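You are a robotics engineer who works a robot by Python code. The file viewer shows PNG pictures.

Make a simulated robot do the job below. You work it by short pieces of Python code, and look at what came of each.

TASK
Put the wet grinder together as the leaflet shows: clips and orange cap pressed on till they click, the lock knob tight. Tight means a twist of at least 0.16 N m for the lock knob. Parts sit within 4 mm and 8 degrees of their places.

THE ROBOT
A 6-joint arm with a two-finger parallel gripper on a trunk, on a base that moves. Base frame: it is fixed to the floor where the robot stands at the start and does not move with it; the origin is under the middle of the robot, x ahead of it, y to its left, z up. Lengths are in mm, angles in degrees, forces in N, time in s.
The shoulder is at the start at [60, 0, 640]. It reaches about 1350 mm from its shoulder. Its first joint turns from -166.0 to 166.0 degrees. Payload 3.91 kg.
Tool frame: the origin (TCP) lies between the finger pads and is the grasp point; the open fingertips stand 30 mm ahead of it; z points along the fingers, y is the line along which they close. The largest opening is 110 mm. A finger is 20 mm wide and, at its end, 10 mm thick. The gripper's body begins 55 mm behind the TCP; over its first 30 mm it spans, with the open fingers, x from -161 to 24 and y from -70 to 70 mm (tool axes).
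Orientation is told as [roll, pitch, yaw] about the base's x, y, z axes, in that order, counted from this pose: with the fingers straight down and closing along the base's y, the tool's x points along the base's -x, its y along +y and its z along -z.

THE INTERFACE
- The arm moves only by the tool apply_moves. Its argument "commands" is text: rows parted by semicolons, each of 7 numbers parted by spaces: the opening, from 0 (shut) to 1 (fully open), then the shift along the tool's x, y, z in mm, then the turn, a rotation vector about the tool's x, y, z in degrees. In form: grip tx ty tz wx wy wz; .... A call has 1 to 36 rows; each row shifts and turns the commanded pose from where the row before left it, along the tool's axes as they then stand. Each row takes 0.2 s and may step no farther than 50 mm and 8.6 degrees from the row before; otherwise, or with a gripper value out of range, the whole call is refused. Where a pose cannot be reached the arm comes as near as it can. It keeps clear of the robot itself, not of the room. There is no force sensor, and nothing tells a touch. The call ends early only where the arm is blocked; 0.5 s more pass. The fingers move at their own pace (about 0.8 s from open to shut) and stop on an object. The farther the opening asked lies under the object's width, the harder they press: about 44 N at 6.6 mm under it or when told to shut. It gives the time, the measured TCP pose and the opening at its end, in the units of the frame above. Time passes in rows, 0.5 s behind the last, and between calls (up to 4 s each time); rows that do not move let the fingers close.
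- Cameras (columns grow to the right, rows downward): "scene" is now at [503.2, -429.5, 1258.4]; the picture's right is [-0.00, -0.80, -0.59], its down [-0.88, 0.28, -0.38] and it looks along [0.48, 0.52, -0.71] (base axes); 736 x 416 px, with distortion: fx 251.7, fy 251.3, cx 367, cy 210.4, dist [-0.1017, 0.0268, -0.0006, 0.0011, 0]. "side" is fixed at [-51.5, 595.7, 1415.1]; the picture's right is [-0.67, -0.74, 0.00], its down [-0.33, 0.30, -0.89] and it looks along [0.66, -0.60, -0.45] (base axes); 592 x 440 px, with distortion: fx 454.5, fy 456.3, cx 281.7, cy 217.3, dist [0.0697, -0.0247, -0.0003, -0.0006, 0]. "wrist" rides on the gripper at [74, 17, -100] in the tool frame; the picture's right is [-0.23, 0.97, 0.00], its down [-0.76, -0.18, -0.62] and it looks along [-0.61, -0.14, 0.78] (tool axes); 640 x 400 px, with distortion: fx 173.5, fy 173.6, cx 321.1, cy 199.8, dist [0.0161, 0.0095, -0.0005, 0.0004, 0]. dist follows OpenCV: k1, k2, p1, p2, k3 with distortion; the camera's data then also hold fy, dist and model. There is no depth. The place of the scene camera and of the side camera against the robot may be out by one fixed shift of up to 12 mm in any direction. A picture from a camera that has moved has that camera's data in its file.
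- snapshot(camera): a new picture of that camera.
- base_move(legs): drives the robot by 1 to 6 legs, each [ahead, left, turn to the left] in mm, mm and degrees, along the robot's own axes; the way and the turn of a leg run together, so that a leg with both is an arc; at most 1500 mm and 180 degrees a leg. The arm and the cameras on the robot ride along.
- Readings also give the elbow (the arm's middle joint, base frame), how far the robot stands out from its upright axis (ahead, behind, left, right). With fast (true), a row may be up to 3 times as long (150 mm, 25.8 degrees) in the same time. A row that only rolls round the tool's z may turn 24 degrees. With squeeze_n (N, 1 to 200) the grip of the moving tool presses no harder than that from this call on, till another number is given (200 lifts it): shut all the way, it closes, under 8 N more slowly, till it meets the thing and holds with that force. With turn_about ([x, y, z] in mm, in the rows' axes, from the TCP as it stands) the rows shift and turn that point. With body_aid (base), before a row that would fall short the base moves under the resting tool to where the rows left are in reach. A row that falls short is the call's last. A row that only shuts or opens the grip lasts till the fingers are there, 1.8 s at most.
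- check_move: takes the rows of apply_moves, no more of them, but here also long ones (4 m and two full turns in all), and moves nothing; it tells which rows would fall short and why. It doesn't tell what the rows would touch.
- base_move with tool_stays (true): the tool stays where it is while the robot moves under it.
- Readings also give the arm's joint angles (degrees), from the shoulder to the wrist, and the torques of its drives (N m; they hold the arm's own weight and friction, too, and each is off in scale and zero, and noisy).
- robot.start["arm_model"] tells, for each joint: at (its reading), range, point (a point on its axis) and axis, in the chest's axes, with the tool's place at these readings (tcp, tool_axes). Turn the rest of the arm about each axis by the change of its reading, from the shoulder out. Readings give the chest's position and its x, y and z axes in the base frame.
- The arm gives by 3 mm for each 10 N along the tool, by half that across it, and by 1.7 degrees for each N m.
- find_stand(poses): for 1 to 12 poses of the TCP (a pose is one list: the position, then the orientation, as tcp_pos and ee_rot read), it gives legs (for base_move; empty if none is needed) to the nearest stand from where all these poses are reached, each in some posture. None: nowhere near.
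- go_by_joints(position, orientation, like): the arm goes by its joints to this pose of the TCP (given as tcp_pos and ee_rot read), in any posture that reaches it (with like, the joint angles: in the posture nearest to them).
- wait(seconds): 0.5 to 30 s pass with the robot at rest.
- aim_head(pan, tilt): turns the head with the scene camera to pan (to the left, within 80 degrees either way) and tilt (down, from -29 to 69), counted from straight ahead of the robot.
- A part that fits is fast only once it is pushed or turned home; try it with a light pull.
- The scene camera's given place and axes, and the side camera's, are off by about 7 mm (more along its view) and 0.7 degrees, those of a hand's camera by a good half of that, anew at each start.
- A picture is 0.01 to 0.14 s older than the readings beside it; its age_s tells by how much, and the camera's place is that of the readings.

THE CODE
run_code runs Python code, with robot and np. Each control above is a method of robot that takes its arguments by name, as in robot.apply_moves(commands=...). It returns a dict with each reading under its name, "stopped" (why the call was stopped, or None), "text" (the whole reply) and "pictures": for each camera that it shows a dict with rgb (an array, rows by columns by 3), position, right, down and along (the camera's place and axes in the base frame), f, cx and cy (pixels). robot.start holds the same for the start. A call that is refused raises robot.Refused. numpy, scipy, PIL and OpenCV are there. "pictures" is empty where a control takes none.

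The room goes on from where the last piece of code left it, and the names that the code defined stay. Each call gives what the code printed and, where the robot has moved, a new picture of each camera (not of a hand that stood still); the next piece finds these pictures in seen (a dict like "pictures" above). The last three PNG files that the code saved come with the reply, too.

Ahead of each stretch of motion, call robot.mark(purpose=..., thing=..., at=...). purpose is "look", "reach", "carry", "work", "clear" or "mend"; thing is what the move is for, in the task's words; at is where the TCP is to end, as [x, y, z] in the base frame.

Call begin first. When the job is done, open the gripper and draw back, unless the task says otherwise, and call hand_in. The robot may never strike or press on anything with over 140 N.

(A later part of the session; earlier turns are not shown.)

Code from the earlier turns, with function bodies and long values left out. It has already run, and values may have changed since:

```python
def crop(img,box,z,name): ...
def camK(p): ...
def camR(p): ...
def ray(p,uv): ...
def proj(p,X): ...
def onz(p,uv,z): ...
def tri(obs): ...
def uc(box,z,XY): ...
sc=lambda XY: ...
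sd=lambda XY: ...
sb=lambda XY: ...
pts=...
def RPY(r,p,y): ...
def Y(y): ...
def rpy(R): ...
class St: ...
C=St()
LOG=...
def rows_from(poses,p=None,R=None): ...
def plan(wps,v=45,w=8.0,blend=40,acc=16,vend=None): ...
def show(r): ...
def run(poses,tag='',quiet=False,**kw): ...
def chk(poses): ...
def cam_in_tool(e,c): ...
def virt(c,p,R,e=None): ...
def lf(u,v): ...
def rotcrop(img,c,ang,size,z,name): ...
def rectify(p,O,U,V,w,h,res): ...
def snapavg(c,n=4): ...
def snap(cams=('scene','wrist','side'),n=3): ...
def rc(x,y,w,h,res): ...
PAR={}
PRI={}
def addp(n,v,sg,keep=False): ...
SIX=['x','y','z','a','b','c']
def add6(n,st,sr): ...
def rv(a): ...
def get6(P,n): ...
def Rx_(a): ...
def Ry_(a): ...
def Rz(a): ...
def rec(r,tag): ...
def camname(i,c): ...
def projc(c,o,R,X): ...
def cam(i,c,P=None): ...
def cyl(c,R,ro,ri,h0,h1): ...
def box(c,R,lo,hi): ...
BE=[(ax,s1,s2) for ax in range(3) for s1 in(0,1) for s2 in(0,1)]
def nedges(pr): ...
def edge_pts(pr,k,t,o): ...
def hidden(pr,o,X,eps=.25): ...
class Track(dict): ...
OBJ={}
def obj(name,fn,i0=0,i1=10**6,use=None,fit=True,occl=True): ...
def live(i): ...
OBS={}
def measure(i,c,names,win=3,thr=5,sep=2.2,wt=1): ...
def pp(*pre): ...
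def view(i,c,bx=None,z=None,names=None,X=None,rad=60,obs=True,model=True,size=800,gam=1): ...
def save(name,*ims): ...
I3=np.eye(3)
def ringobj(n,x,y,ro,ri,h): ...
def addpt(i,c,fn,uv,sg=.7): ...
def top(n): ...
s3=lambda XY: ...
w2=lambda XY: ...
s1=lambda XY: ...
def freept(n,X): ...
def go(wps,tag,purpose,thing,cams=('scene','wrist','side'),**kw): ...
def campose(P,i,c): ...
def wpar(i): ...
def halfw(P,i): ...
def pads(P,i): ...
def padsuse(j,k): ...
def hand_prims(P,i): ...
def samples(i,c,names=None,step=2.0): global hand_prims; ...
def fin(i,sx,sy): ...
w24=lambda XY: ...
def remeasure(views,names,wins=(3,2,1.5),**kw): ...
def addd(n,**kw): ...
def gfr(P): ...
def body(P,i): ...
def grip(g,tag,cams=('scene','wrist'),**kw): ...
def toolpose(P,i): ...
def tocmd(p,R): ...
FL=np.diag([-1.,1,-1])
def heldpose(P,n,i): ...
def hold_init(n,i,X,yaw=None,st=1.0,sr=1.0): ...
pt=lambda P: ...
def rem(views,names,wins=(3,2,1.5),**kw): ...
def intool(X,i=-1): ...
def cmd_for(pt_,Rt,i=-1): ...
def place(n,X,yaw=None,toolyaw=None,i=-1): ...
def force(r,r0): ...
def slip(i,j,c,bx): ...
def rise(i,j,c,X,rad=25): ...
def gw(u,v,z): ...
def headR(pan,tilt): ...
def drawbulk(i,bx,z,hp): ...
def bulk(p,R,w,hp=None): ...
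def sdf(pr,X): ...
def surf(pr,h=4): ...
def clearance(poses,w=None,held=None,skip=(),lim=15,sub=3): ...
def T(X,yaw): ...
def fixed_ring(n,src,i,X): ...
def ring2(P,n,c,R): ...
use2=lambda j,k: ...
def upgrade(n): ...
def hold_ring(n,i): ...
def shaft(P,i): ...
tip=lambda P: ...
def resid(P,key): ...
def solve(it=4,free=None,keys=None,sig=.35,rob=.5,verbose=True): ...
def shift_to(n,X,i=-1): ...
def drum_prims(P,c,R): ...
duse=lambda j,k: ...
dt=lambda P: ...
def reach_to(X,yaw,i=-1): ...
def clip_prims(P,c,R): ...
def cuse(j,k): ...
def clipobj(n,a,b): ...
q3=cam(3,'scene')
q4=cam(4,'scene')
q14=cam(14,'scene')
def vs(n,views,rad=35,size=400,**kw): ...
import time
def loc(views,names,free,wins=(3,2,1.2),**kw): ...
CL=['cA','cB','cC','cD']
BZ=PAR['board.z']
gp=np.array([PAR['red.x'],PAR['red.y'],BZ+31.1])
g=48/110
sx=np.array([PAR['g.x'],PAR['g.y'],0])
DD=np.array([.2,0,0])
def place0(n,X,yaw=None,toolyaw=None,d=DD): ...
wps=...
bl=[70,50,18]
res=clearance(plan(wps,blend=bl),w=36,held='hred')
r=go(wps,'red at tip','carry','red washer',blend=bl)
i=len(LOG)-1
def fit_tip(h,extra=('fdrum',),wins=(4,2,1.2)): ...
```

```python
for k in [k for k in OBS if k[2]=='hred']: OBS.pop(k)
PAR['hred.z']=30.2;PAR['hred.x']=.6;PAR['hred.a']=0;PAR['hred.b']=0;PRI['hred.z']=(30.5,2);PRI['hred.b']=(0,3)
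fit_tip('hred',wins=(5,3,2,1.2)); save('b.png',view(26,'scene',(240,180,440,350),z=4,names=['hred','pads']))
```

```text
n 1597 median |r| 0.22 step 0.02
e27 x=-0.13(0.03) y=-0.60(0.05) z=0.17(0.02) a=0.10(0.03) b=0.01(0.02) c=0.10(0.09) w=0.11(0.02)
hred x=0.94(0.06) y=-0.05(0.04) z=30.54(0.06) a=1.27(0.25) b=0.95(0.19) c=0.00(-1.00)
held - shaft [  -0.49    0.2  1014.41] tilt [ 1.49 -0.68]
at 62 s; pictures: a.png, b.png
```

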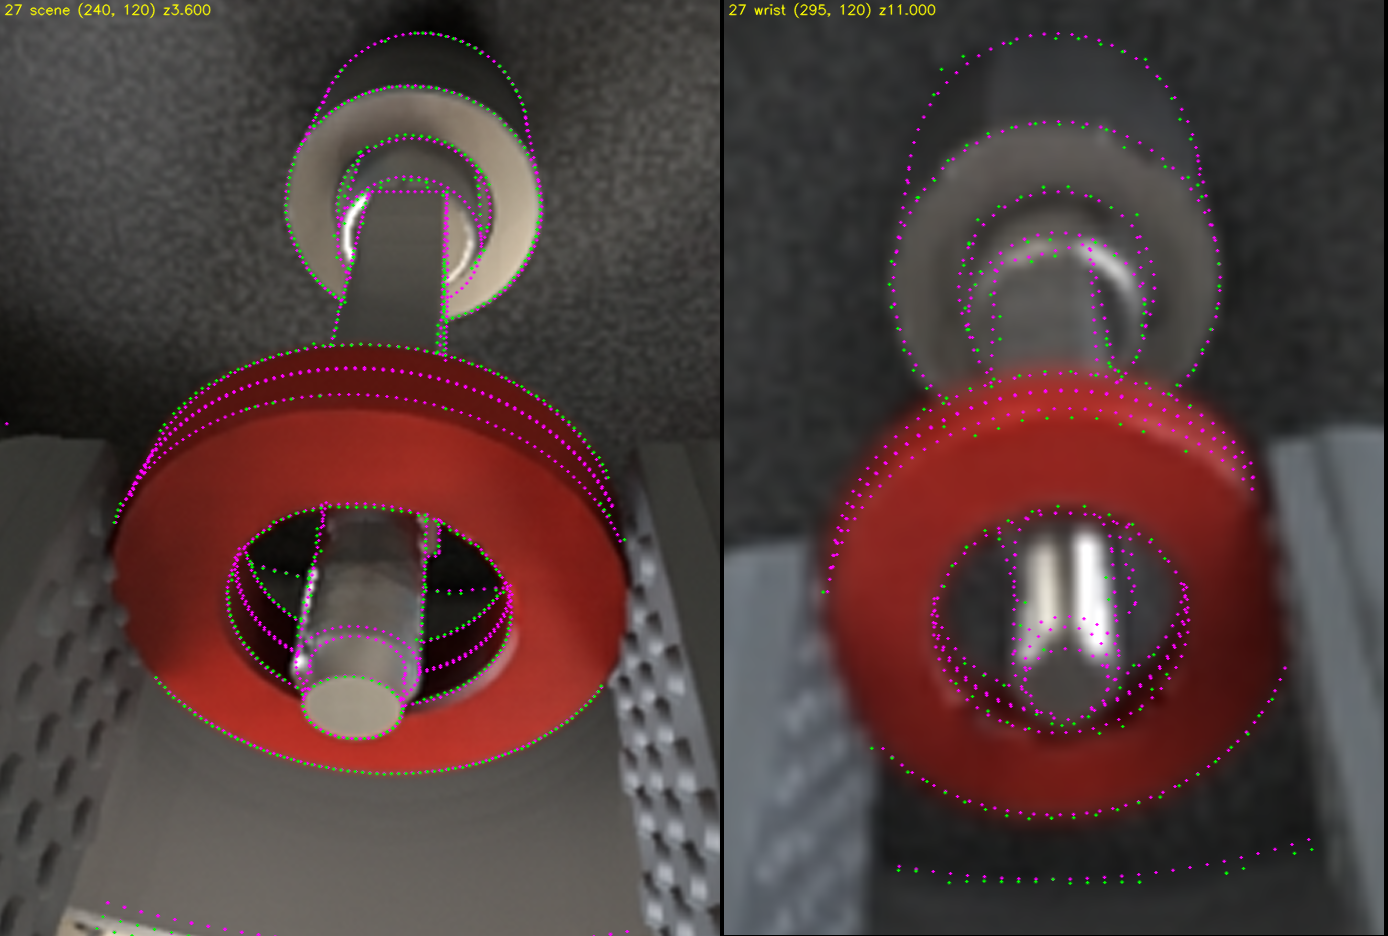

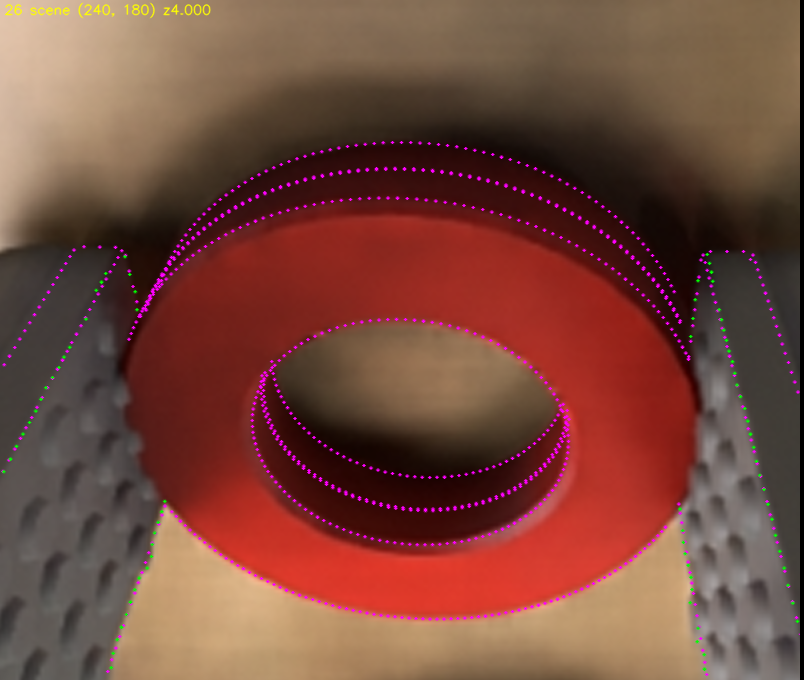

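```python
r0=r; zs=PAR['fdrum.z']+PAR['drum.ht']
p1=shift_to('hred',sx+[0,0,1003]);p2=shift_to('hred',sx+[0,0,966]);p3=shift_to('hred',sx+[0,0,zs+.8])
r=go([(p1,C.R,0,8),(p2,C.R,0,20),(p3,C.R,0,7)],'red down','carry','red washer',v=20,acc=9,blend=[2,4]); force(r,r0)
fit_tip('hred',wins=(3,2,1.2))
```

```text
[28] red down rows 7 t 63.6 cmd [ 863.45 -321.87  983.26] [  0.26  -0.05 -75.  ] | err [0.25 0.27 3.64] [-0.02  0.26  0.1 ] w 33.3 stop None
   q [20.7, 11.2, 0.0, 85.6, 0.1, 83.0, 54.3] tau [1.23, -33.72, 0.63, -22.67, 0.42, 0.39, 0.13]
   force up: elbow 4.4 N, shoulder 4.8 N
n 1686 median |r| 0.25 step 0.03
e28 x=-0.13(0.02) y=-0.88(0.04) z=0.75(0.04) a=-0.03(0.05) b=0.03(0.03) c=0.16(0.09) w=0.09(0.02)
hred x=0.91(0.05) y=-0.05(0.02) z=30.48(0.05) a=1.13(0.17) b=0.87(0.14) c=0.00(-1.00)
held - shaft [ -0.    -0.38 953.02] tilt [ 1.35 -0.52]
at 64 s; pictures: scene, wrist, side, a.png
```

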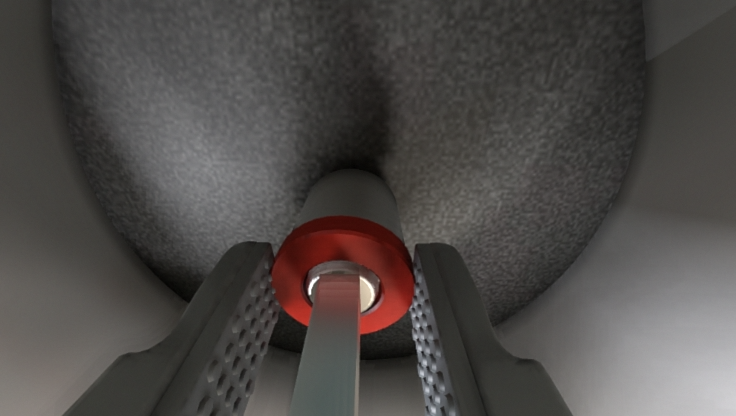

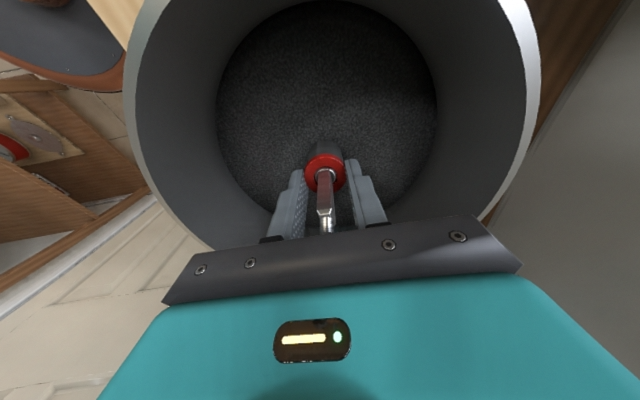

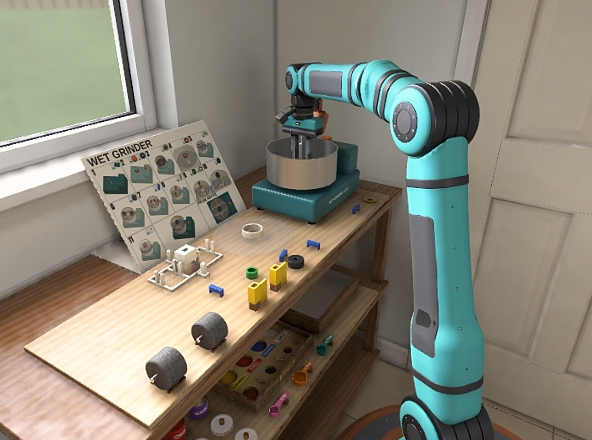

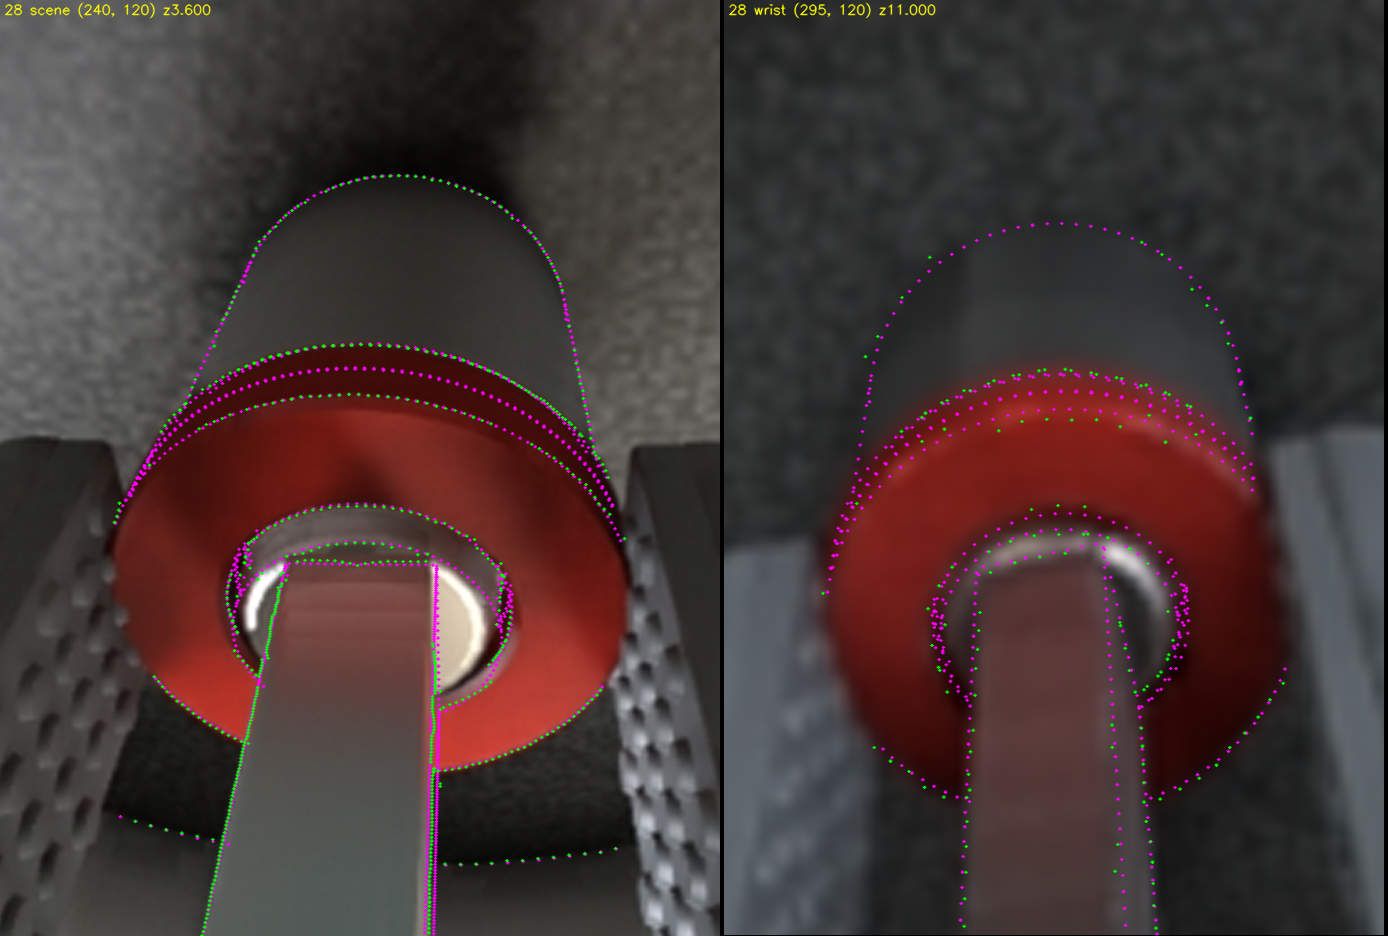

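```python
robot.mark(purpose='clear',thing='red washer',at=C.p.tolist())
r=run([(C.p+[0,0,.8],C.R,48/110)],'red released',squeeze_n=200); snap(); i=len(LOG)-1
OBJ['hred']['i1']=i-1
def fixed_ring(n,src,i,X):
    addd(n,x=(X[0],1.5),y=(X[1],1.5),z=(X[2],1.5))
    obj(n,lambda P,k:ring2(P,src,[P[n+'.x'],P[n+'.y'],P[n+'.z']],I3),i0=i,use=use2)
fixed_ring('fred','red',i,sx+[0,0,zs])
loc([(i,'scene'),(i,'wrist')],['fred','pads','shaft','fdrum'],['e%d'%i,'fred'],sep=1.2,thr=4); pp('e%d'%i,'fred')
print(tri([(cam(2,'wrist'),uc((400,0),6,(885,797))),(cam(0,'side'),pts['hub'][1]),(cam(0,'scene'),pts['hub'][0])]))
q2=cam(2,'wrist'); w6=lambda XY:uc((400,0),6,XY)
def uvf(X,c): return (Rz(-75).T@(np.array(X)-[c[0],c[1],811.4])).round(1)
c0=[784.5,138]
for nm,XY,z in [('hub',(676,800),860),('hub',(690,920),860),('hub',(1147,628),860),('hub',(1122,793),860),('slot',(798,803),860),('slot',(802,845),860),('slot',(970,748),860),('slot',(970,787),860),('rail end',(120,768),817),('rail end',(230,990),817),('tab',(648,347),817),('tab',(848,228),817)]:
    print(nm,uvf(onz(q2,w6(XY),z),c0))
for nm,a,b in [('rail corner',(120,768),(392,264)),('tab',(648,347),(234,474)),('outer fork near',(195,938),(137,35)),('outer fork far',(222,985),None),('post top',(828,440),(70,492))]:
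    if b: X,e=tri([(q2,w6(a)),(cam(3,'scene'),s3(b))]); print(nm,uvf(X,c0),e)
save('a.png',view(3,'scene',(0,0,190,250),z=4.2,model=False),view(i,'side',(140,230,230,300),z=9,model=False))
save('b.png',view(14,'scene',(500,265,600,355),z=8,model=False),view(7,'scene',(315,370,385,416),z=10,model=False))
```

```text
[29] red released rows 1 t 64.7 cmd [ 863.45 -321.87  984.06] [  0.26  -0.05 -75.  ] | err [1.15 0.07 0.84] [0.15 0.41 0.  ] w 48.5 stop None
   q [20.7, 11.2, 0.0, 85.6, 0.2, 83.0, 54.3] tau [0.11, -37.4, 0.26, -25.36, 0.36, 0.27, 0.1]
n 991 median |r| 0.36 step 0.05
e29 x=0.17(0.02) y=-0.44(0.06) z=-0.36(0.05) a=-0.04(0.06) b=-0.06(0.03) c=-0.03(0.07) w=0.02(0.02)
fred x=863.69(0.04) y=-321.92(0.08) z=951.65(0.10)
(array([782.99, 137.88, 864.23]), array([0.71, 0.36, 0.53]))
hub [ 18.1 -12.3  48.6]
hub [18.3 19.2 48.6]
hub [-21.5 -13.5  48.6]
hub [-22.4  18.9  48.6]
slot [ 6.  -2.  48.6]
slot [ 5.8  8.4 48.6]
slot [-9.4 -1.6 48.6]
slot [-9.7  7.  48.6]
rail end [ 89.  -36.5   5.6]
rail end [90.3 45.9  5.6]
tab [  8.6 -63.8   5.6]
tab [ -8.8 -64.2   5.6]
rail corner [ 89.  -40.4   9.3] [1.05 1.05]
tab [  9.  -64.2   4.9] [0.87 0.87]
outer fork near [85.9 10.2 27.2] [7.22 7.22]
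post top [ -0.3 -55.1  34.5] [0.07 0.07]
at 65 s; pictures: scene, wrist, side, a.png, b.png
```

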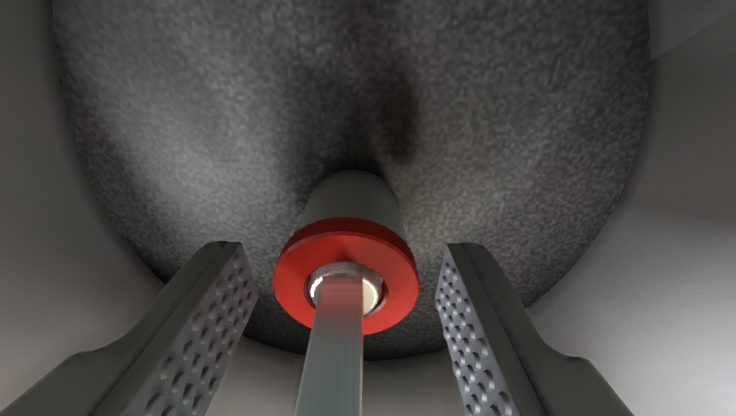

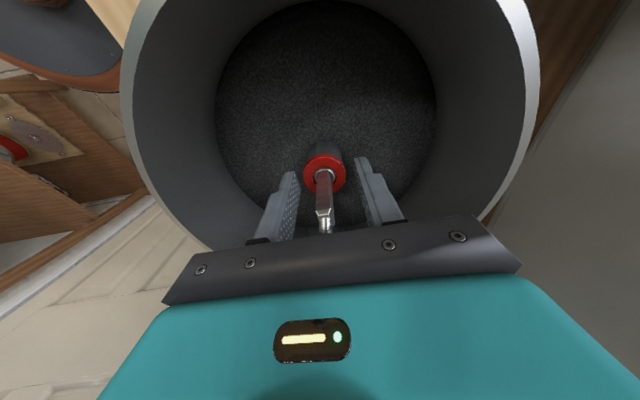

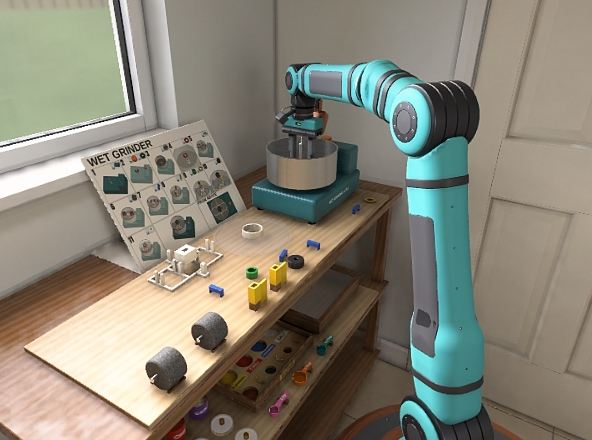

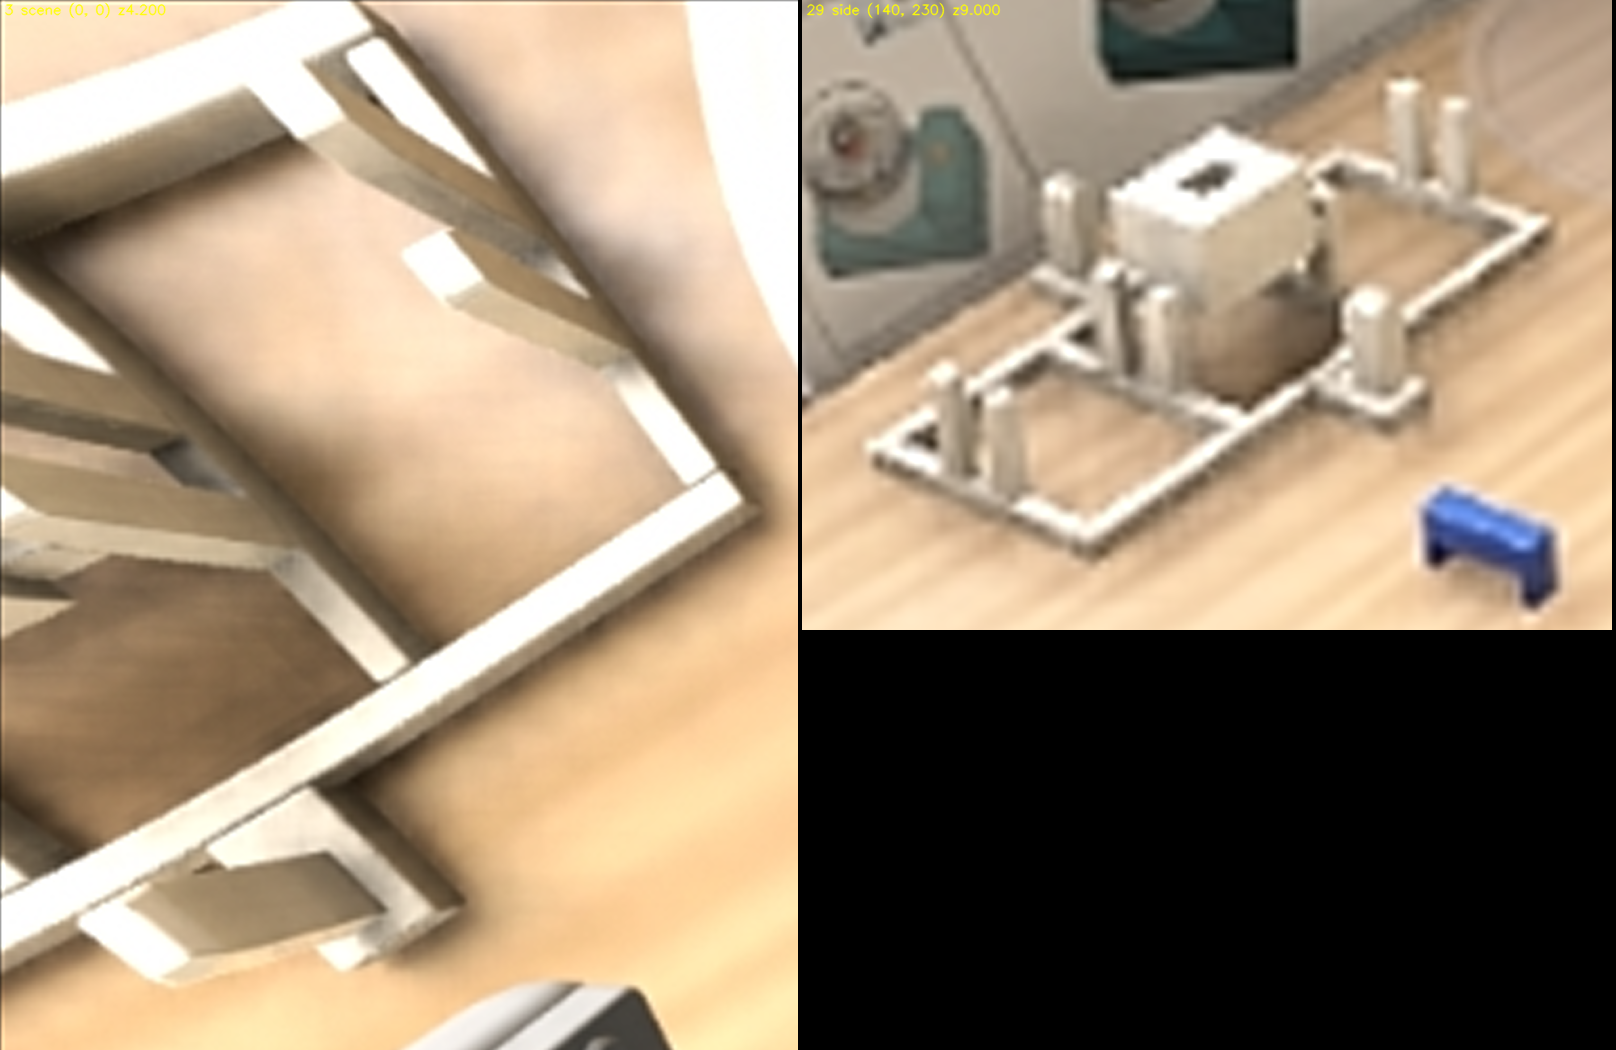

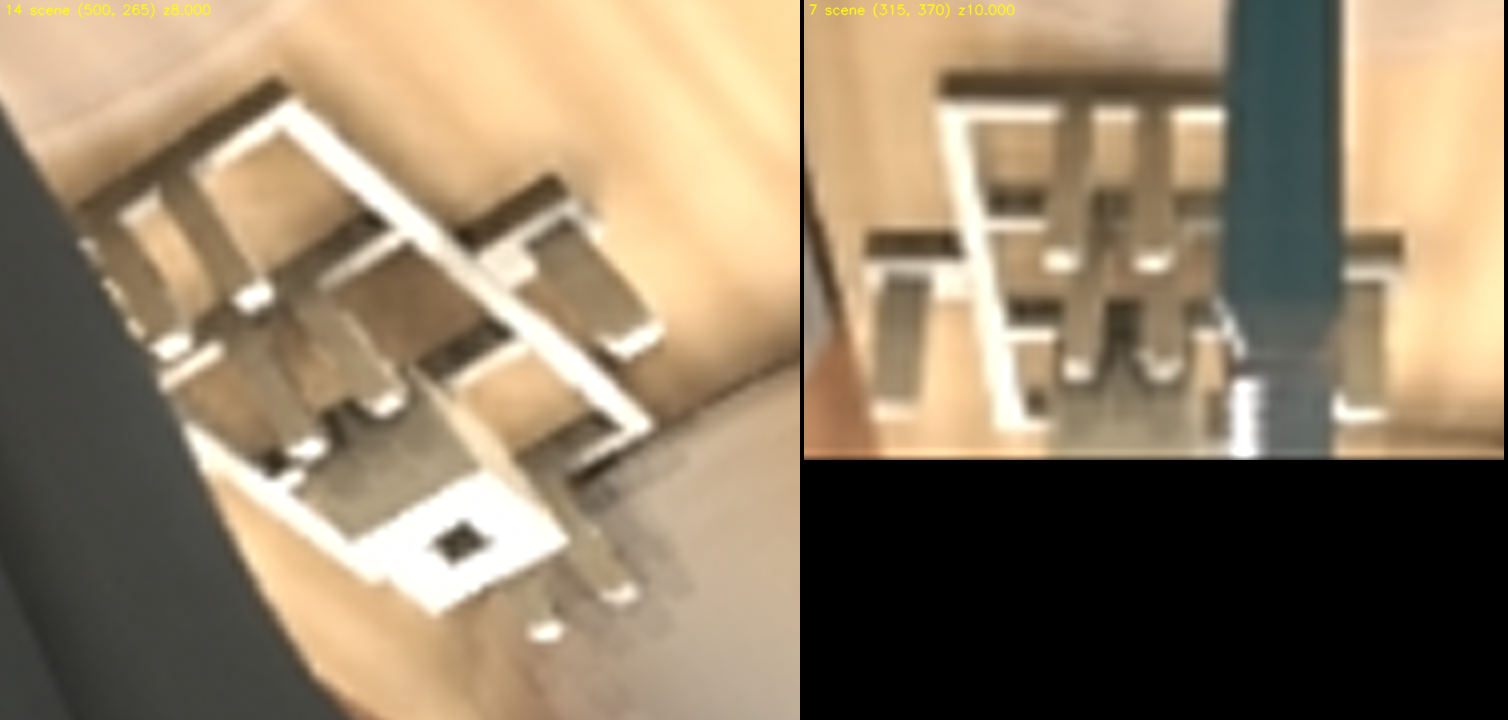

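```python
addd('F',L=(89,2),vo=(41,2),rw=(5,1),rh=(6,1),uo=(86.5,2),ui=(30.5,2),ft=(2.5,1),f0=(5.5,1.5),f1=(13,1.5),fz=(38,3),ha=(20,2),hb=(16,2),h0=(29,3),h1=(53,3),sa=(8,1),sb=(5.7,1),ta=(9,1),tv=(64,2),pv=(55,2),pa=(4.5,1),pb=(4.5,1),pz=(35,3))
def frame_prims(P,c,R):
    f=lambda k:P['F.'+k]; B=lambda a,b:box(c,R,np.minimum(a,b),np.maximum(a,b)); out=[]
    out.append(B([-f('ha'),-f('hb'),f('h0')],[f('ha'),f('hb'),f('h1')])); out.append(B([-f('sa'),-f('sb'),f('h1')-5],[f('sa'),f('sb'),f('h1')]))
    vo,rw,rh,ft=f('vo'),f('rw'),f('rh'),f('ft')
    for s_ in(1,-1): out.append(B([-f('L'),s_*(vo-rw),0],[f('L'),s_*vo,rh]))          #2,3
    us=[f('uo'),f('ui'),-f('ui'),-f('uo')]
    for u in us: out.append(B([u-ft,-vo+rw-.5,0],[u+ft,vo-rw+.5,rh]))                 #4..7
    for u in us:
        for s_ in(1,-1): out.append(B([u-ft,s_*f('f0'),rh-.5],[u+ft,s_*f('f1'),f('fz')]))   #8..15
    for s_ in(1,-1): out.append(B([-f('ta'),s_*(vo-.5),0],[f('ta'),s_*f('tv'),rh]))    #16,17
    for s_ in(1,-1): out.append(B([-f('pa'),s_*(f('pv')-f('pb')),rh-.5],[f('pa'),s_*(f('pv')+f('pb')),f('pz')]))  #18,19
    return out
def fuse(j,k):
    ax,s1,s2=BE[k]
    if j==1: return (ax==0 and s2==1) or (ax==1 and s1==1)
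    return True
addd('fr',x=(783,3),y=(137.8,3),yaw=(-75,2))
obj('fr',lambda P,i:frame_prims(P,[P['fr.x'],P['fr.y'],P['board.z']],Rz(P['fr.yaw'])),use=fuse)
loc([(2,'wrist'),(3,'scene'),(14,'scene'),(29,'side')],['fr'],['fr','F'],wins=(3,2.5,2,1.5),sep=1.8,thr=8); pp('fr','F')
g=52/110; hv=np.array([PAR['fr.x'],PAR['fr.y'],935])
wps=[(C.p+[0,0,95],C.R,48/110),(*T([795,60,1030],-75),g),(*T(hv+[0,0,45],-75),g),(*T(hv,-75),g)]
res=clearance(plan(wps,blend=[35,70,30])); assert all(v[0]>4 for k,v in res.items())
r=go(wps,'over frame','reach','roller frame',blend=[35,70,30]); i=len(LOG)-1
save('a.png',view(i,'scene',z=2.2,names=['fr']));save('b.png',view(i,'wrist',(200,0,460,240),z=4.5,names=['fr']))
```

```text
n 1639 median |r| 0.31 step 0.37
fr x=782.56(0.05) y=137.62(0.04) yaw=-74.64(0.03)
F L=89.02(0.28) vo=40.74(0.08) rw=3.65(0.19) rh=6.70(0.07) uo=85.92(0.03) ui=30.07(0.02) ft=2.89(0.02) f0=4.92(0.06) f1=12.63(0.05) fz=37.15(0.09) ha=19.86(0.06) hb=15.83(0.11) h0=28.59(1.04) h1=53.21(0.09) sa=7.71(0.13) sb=4.82(0.14) ta=8.86(0.04) tv=63.32(0.08) pv=54.06(0.07) pa=3.98(0.05) pb=5.40(0.05) pz=35.87(0.10)
clearance (17 rows): finger-fred 6.1@0; finger-fdrum 8.3@0; palm-shaft 13.4@0; finger-shaft 14.8@0
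[30] over frame rows 17 t 69.4 cmd [782.4  137.61 935.25] [  0.26  -0.05 -75.  ] | err [-0.4   3.19  2.15] [ 0.06 -0.03  0.  ] w 51.5 stop None
   q [-19.7, 3.0, 0.0, 100.8, -0.1, 75.8, 94.8] tau [1.95, -28.51, 0.42, -24.84, 0.3, 0.2, 0.02]
at 69 s; pictures: scene, wrist, side, a.png, b.png
```

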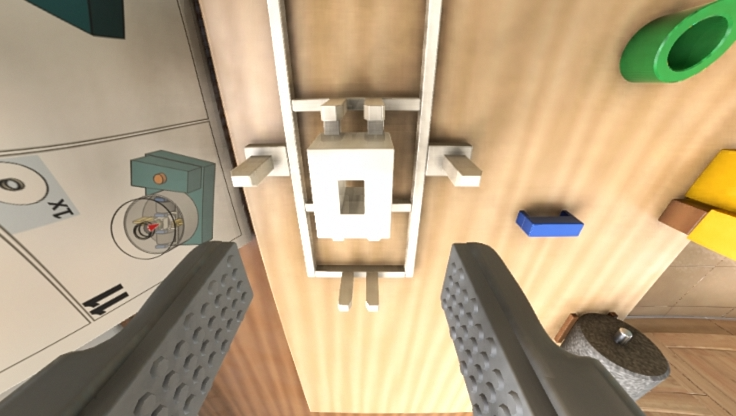

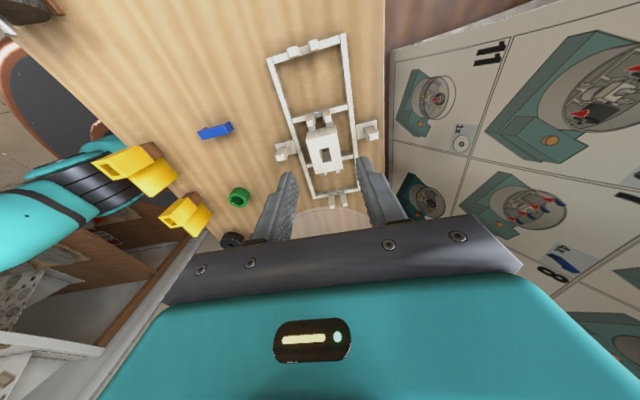

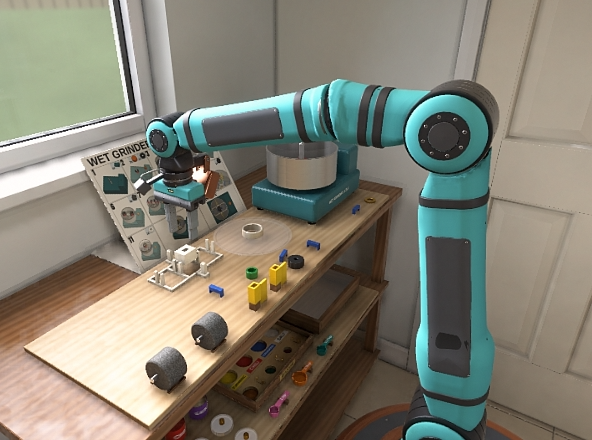

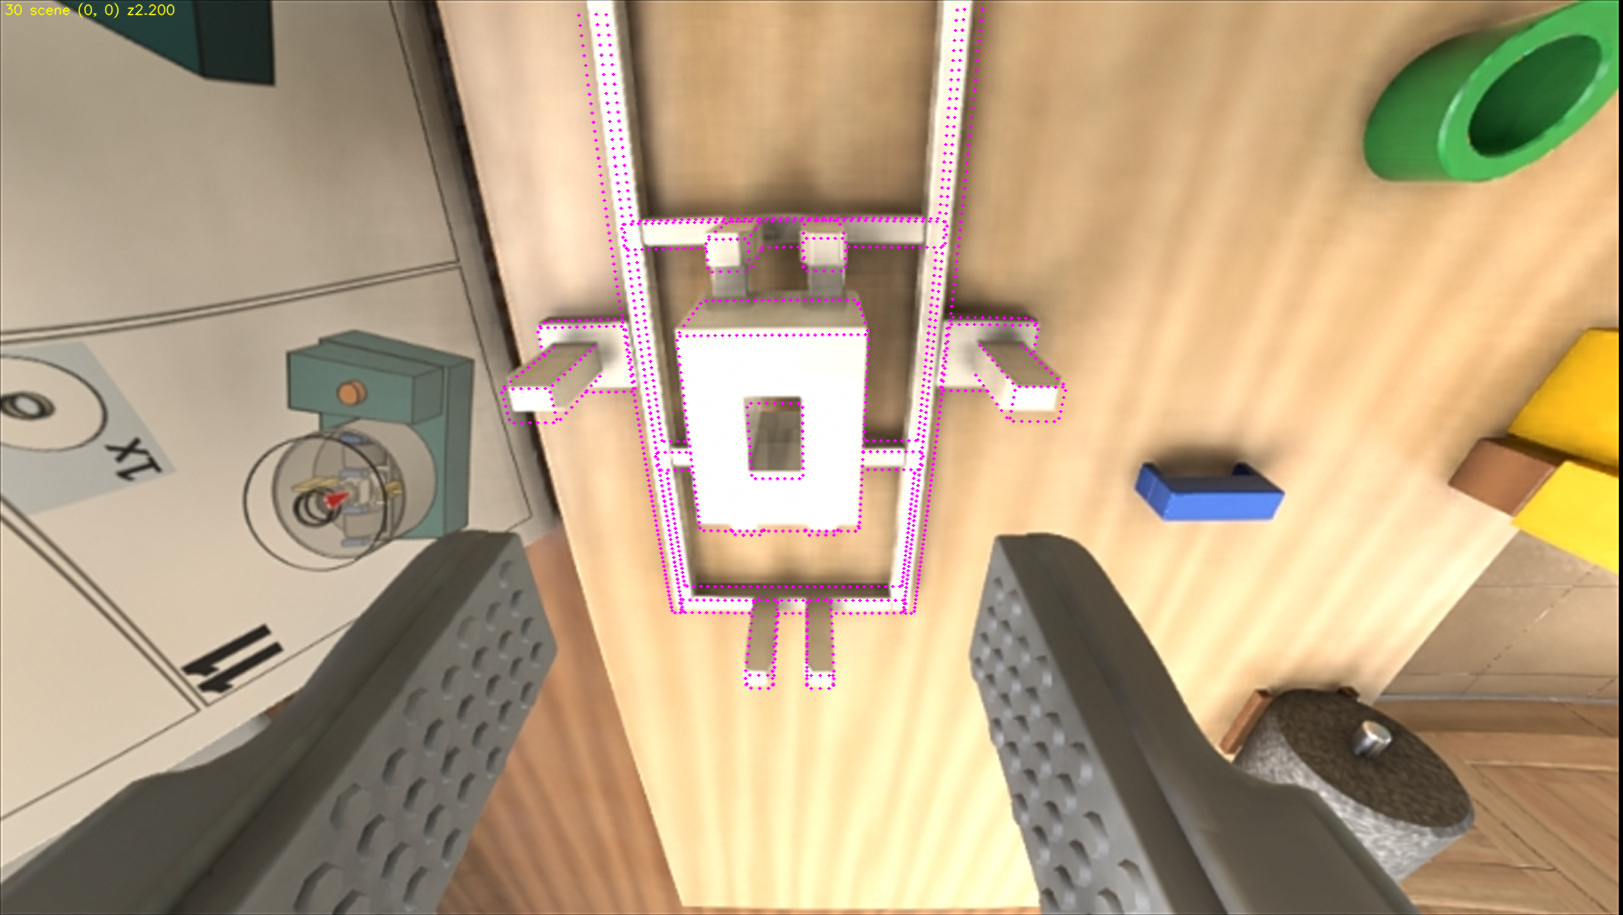

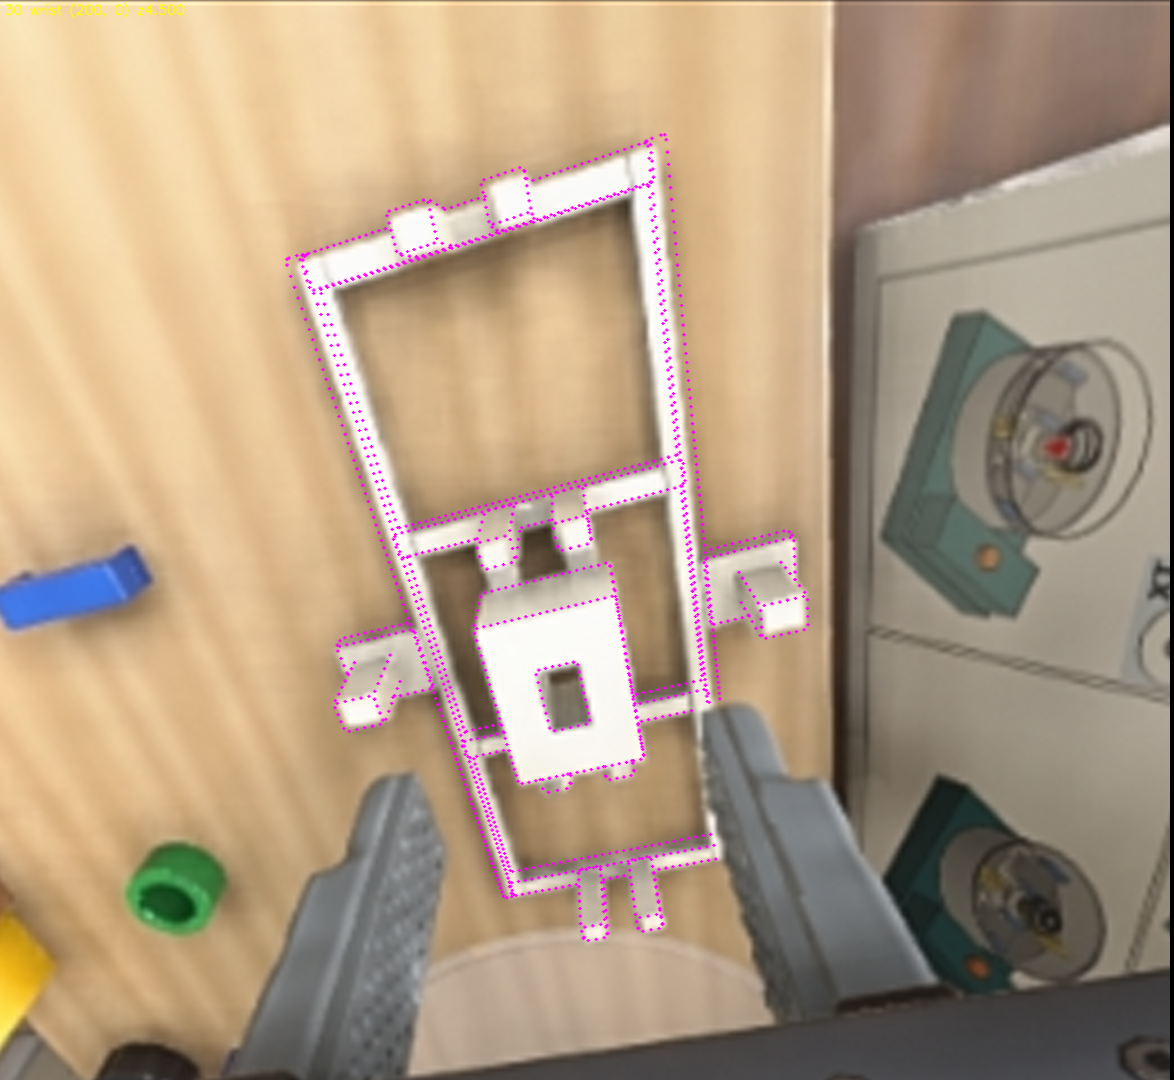

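```python
for k in [k for k in OBS if k[2]=='fr']: OBS.pop(k)
PAR['F.vo']=38.3;PAR['F.rw']=5;PAR['F.rh']=6;PAR['F.pb']=5;PAR['F.pz']=35.3;PAR['F.h1']=53
loc([(30,'scene'),(30,'wrist')],['fr','pads','cD','green'],['e30'],wins=(4,3),sep=1.8,thr=8)
loc([(30,'scene'),(30,'wrist'),(2,'wrist'),(3,'scene')],['fr','pads','cD','green'],['fr','F','e30','cD'],wins=(3,2.5,2,1.5),sep=1.6,thr=8)
t0=time.time(); solve(3); print(time.time()-t0); pp('fr','F','e30','cD','W','board','g','s','green')
save('a.png',view(30,'scene',(220,70,500,330),z=4.2,names=['fr']));save('b.png',view(30,'wrist',(250,20,400,220),z=5.5,names=['fr']))
```

```text
n 2209 median |r| 0.56 step 0.19
n 4347 median |r| 0.22 step 0.05
n 23320 median |r| 0.19 step 0.11
4.004009962081909
fr x=783.15(0.27) y=137.82(0.31) yaw=-74.66(0.04)
F L=88.77(0.10) vo=38.74(0.04) rw=5.59(0.04) rh=7.37(0.05) uo=85.92(0.07) ui=30.00(0.03) ft=2.86(0.01) f0=4.73(0.04) f1=12.83(0.04) fz=37.64(0.07) ha=19.84(0.03) hb=15.95(0.03) h0=28.74(0.31) h1=53.54(0.08) sa=7.56(0.05) sb=4.96(0.04) ta=8.80(0.03) tv=63.63(0.07) pv=54.03(0.06) pa=3.81(0.03) pb=5.94(0.04) pz=36.45(0.10)
e30 x=-0.34(0.28) y=0.96(0.31) z=0.42(0.29) a=0.00(0.04) b=-0.25(0.04) c=-0.01(0.04) w=0.04(0.06)
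cD x=652.30(0.30) y=143.98(0.33) yaw=-164.59(0.19)
W a=0.02(0.03) b=0.19(0.04)
board z=811.10(0.28)
g x=863.37(0.19) y=-321.57(0.20) yaw=-74.63(0.10) ztop=891.40(0.64) u0=-108.00(-1.00) u1=200.00(-1.00) hw=110.00(-1.00) zb=822.00(-1.00) h0=122.00(-1.00) h1=196.00(-1.00) hh=100.00(-1.00) zh=971.03(1.06)
s r=8.91(0.02) z1=960.98(0.27) a=6.97(0.02) b=4.61(0.01) z2=1007.80(0.28) rt=3.93(0.02) z3=1028.46(0.28) rtt=3.03(0.03)
green x=653.88(0.26) y=42.72(0.27) ro=13.68(0.05) ri=9.08(0.15) h=17.28(0.06) do=0.16(0.06) di=-0.14(0.15)
at 69 s; pictures: a.png, b.png
```

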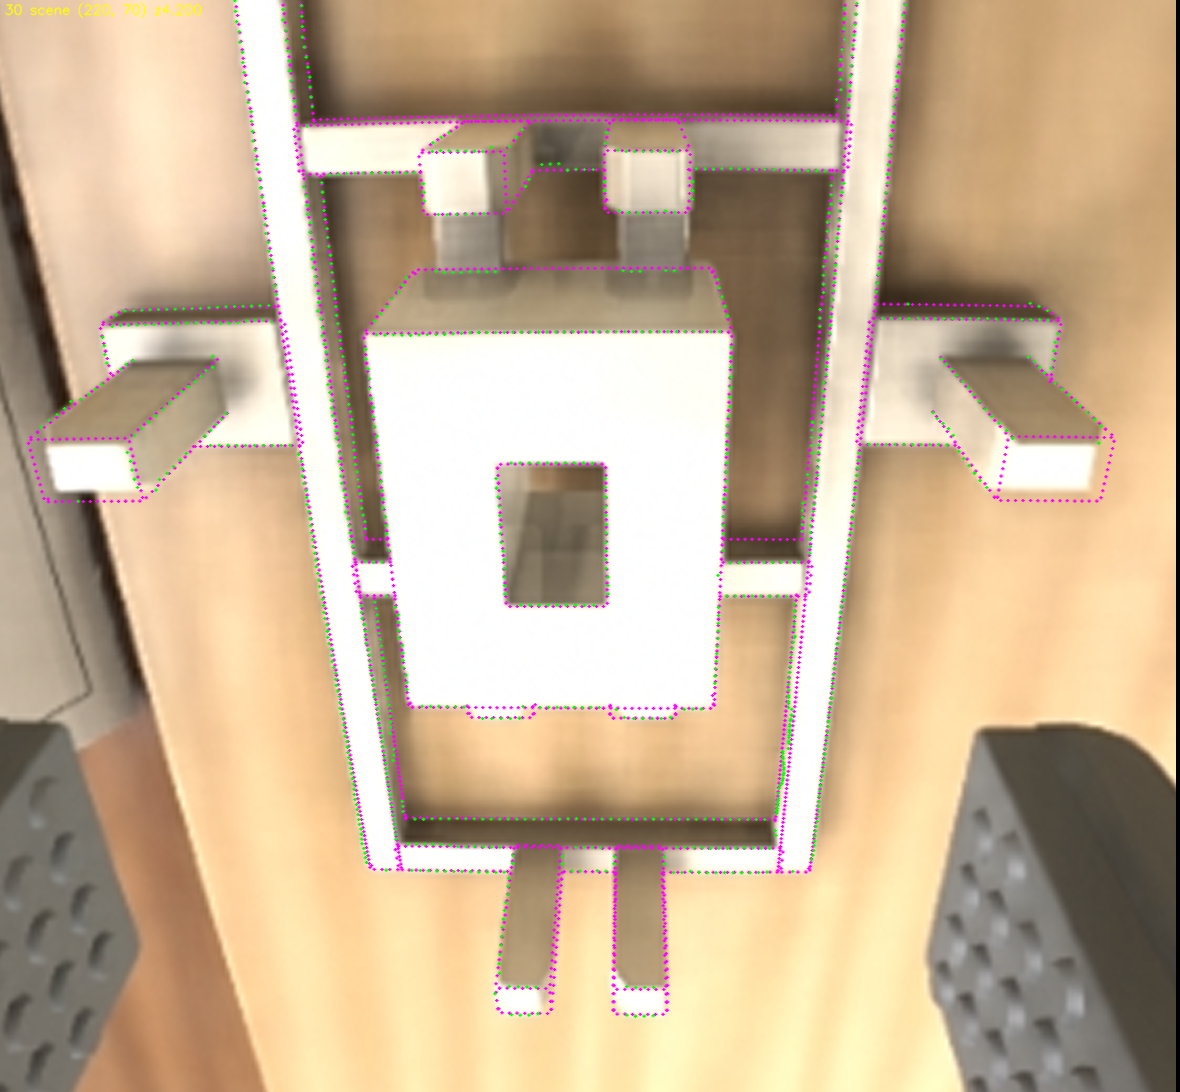

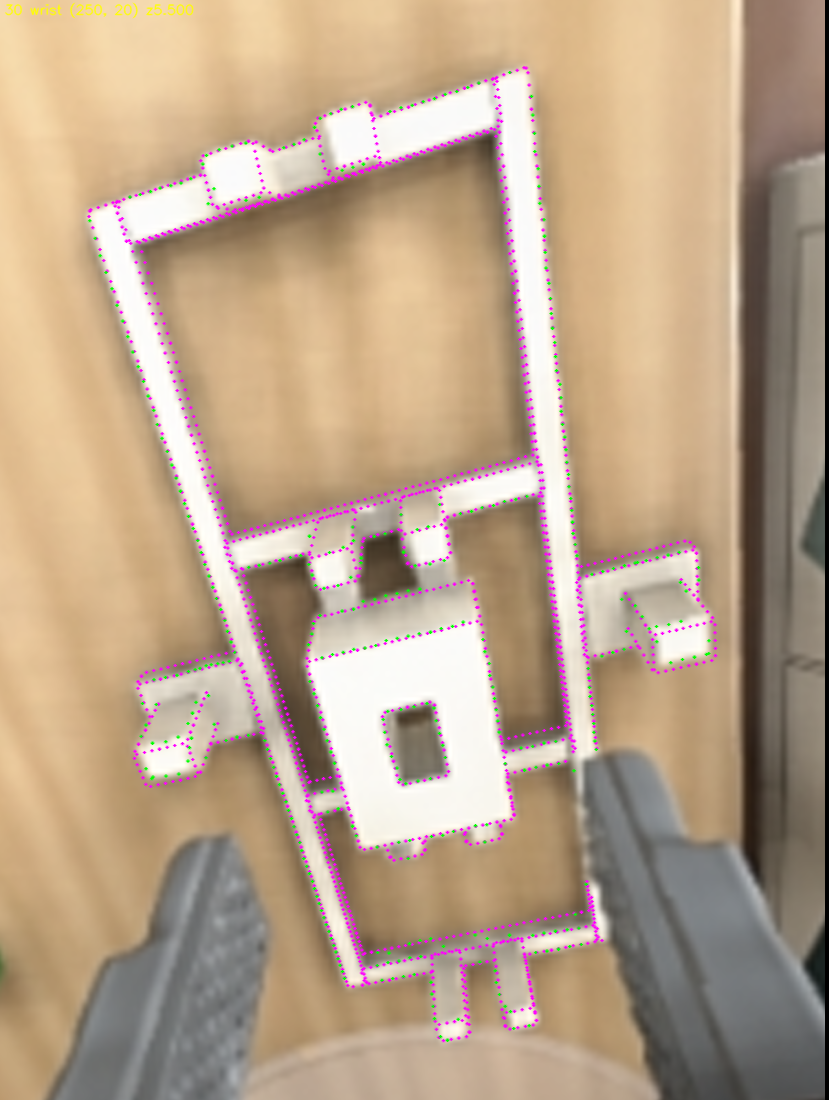

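```python
fc=np.array([PAR['fr.x'],PAR['fr.y'],PAR['board.z']]); gp=fc+[0,0,PAR['F.h1']+15]; yw=PAR['fr.yaw']
t30,_=get6(PAR,'e30')
wps=[(*tocmd(gp-t30*.5,Y(yw)),45/110)]; res=clearance(plan(wps))
r=go(wps,'at frame','reach','roller frame',v=22,acc=10,cams=None)
r=grip(0,'frame gripped'); i=len(LOG)-1; assert 28<r['gripper_width']<34
loc([(i,'scene'),(i,'wrist')],['cD','green','pads'],['e%d'%i],wins=(3,2),sep=1.6,thr=8); pp('e%d'%i)
OBJ['fr']['i1']=i-1; hold_init('hfr',i,fc,yaw=yw); obj('hfr',lambda P,k:frame_prims(P,*heldpose(P,'hfr',k)),i0=i,use=fuse)
loc([(i,'scene'),(i,'wrist')],['hfr'],['hfr'],wins=(5,3,2,1.2),sep=1.6,thr=8); pp('hfr')
sx=np.array([PAR['g.x'],PAR['g.y'],0]); gy=PAR['g.yaw']
wps=[(C.p+[0,0,120],C.R,0),(*place0('hfr',[830,-120,1042],yaw=gy),0),(*place0('hfr',sx+[0,0,1042],yaw=gy),0),(*place0('hfr',sx+[0,0,1008],yaw=gy),0,14)]
bl=[70,50,14]
res=clearance(plan(wps,blend=bl),w=32,held='hfr')
save('a.png',view(i,'scene',(180,0,520,400),z=2.6,names=['hfr']),view(i,'wrist',(250,0,400,220),z=4.5,names=['hfr']))
```

```text
clearance (4 rows): finger-fr 6.5@3
[31] at frame rows 5 t 70.8 cmd [783.39 137.33 879.41] [  0.18  -0.07 -74.66] | err [-0.39  2.17  0.89] [0.02 0.19 0.06] w 45.7 stop None
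   q [-19.7, 4.2, 0.0, 105.3, -0.1, 70.3, 94.3] tau [1.22, -29.02, 0.42, -24.78, 0.23, 0.25, -0.02]
[32] frame gripped rows 1 t 71.4 cmd [783.39 137.33 879.41] [  0.18  -0.07 -74.66] | err [1.31 2.17 1.29] [0.02 0.19 0.06] w 31.6 stop None
   q [-19.6, 4.2, 0.0, 105.3, -0.1, 70.3, 94.2] tau [2.7, -28.06, 0.6, -25.02, 0.44, 0.17, 0.17]
n 360 median |r| 0.24 step 0.01
e32 x=-0.38(0.11) y=-0.24(0.17) z=0.11(0.18) a=-0.02(0.07) b=-0.06(0.07) c=0.12(0.06) w=-0.05(0.02)
n 2013 median |r| 0.17 step 0.00
hfr x=0.13(0.01) y=0.02(0.01) z=68.55(0.02) a=-0.03(0.02) b=0.09(0.02) c=-0.08(0.01)
clearance (18 rows): held-board 2.6@0; held-shaft 8.3@17; held-leaflet 10.2@0; held-fdrum 11.7@17
at 71 s; pictures: scene, wrist, side, a.png
```

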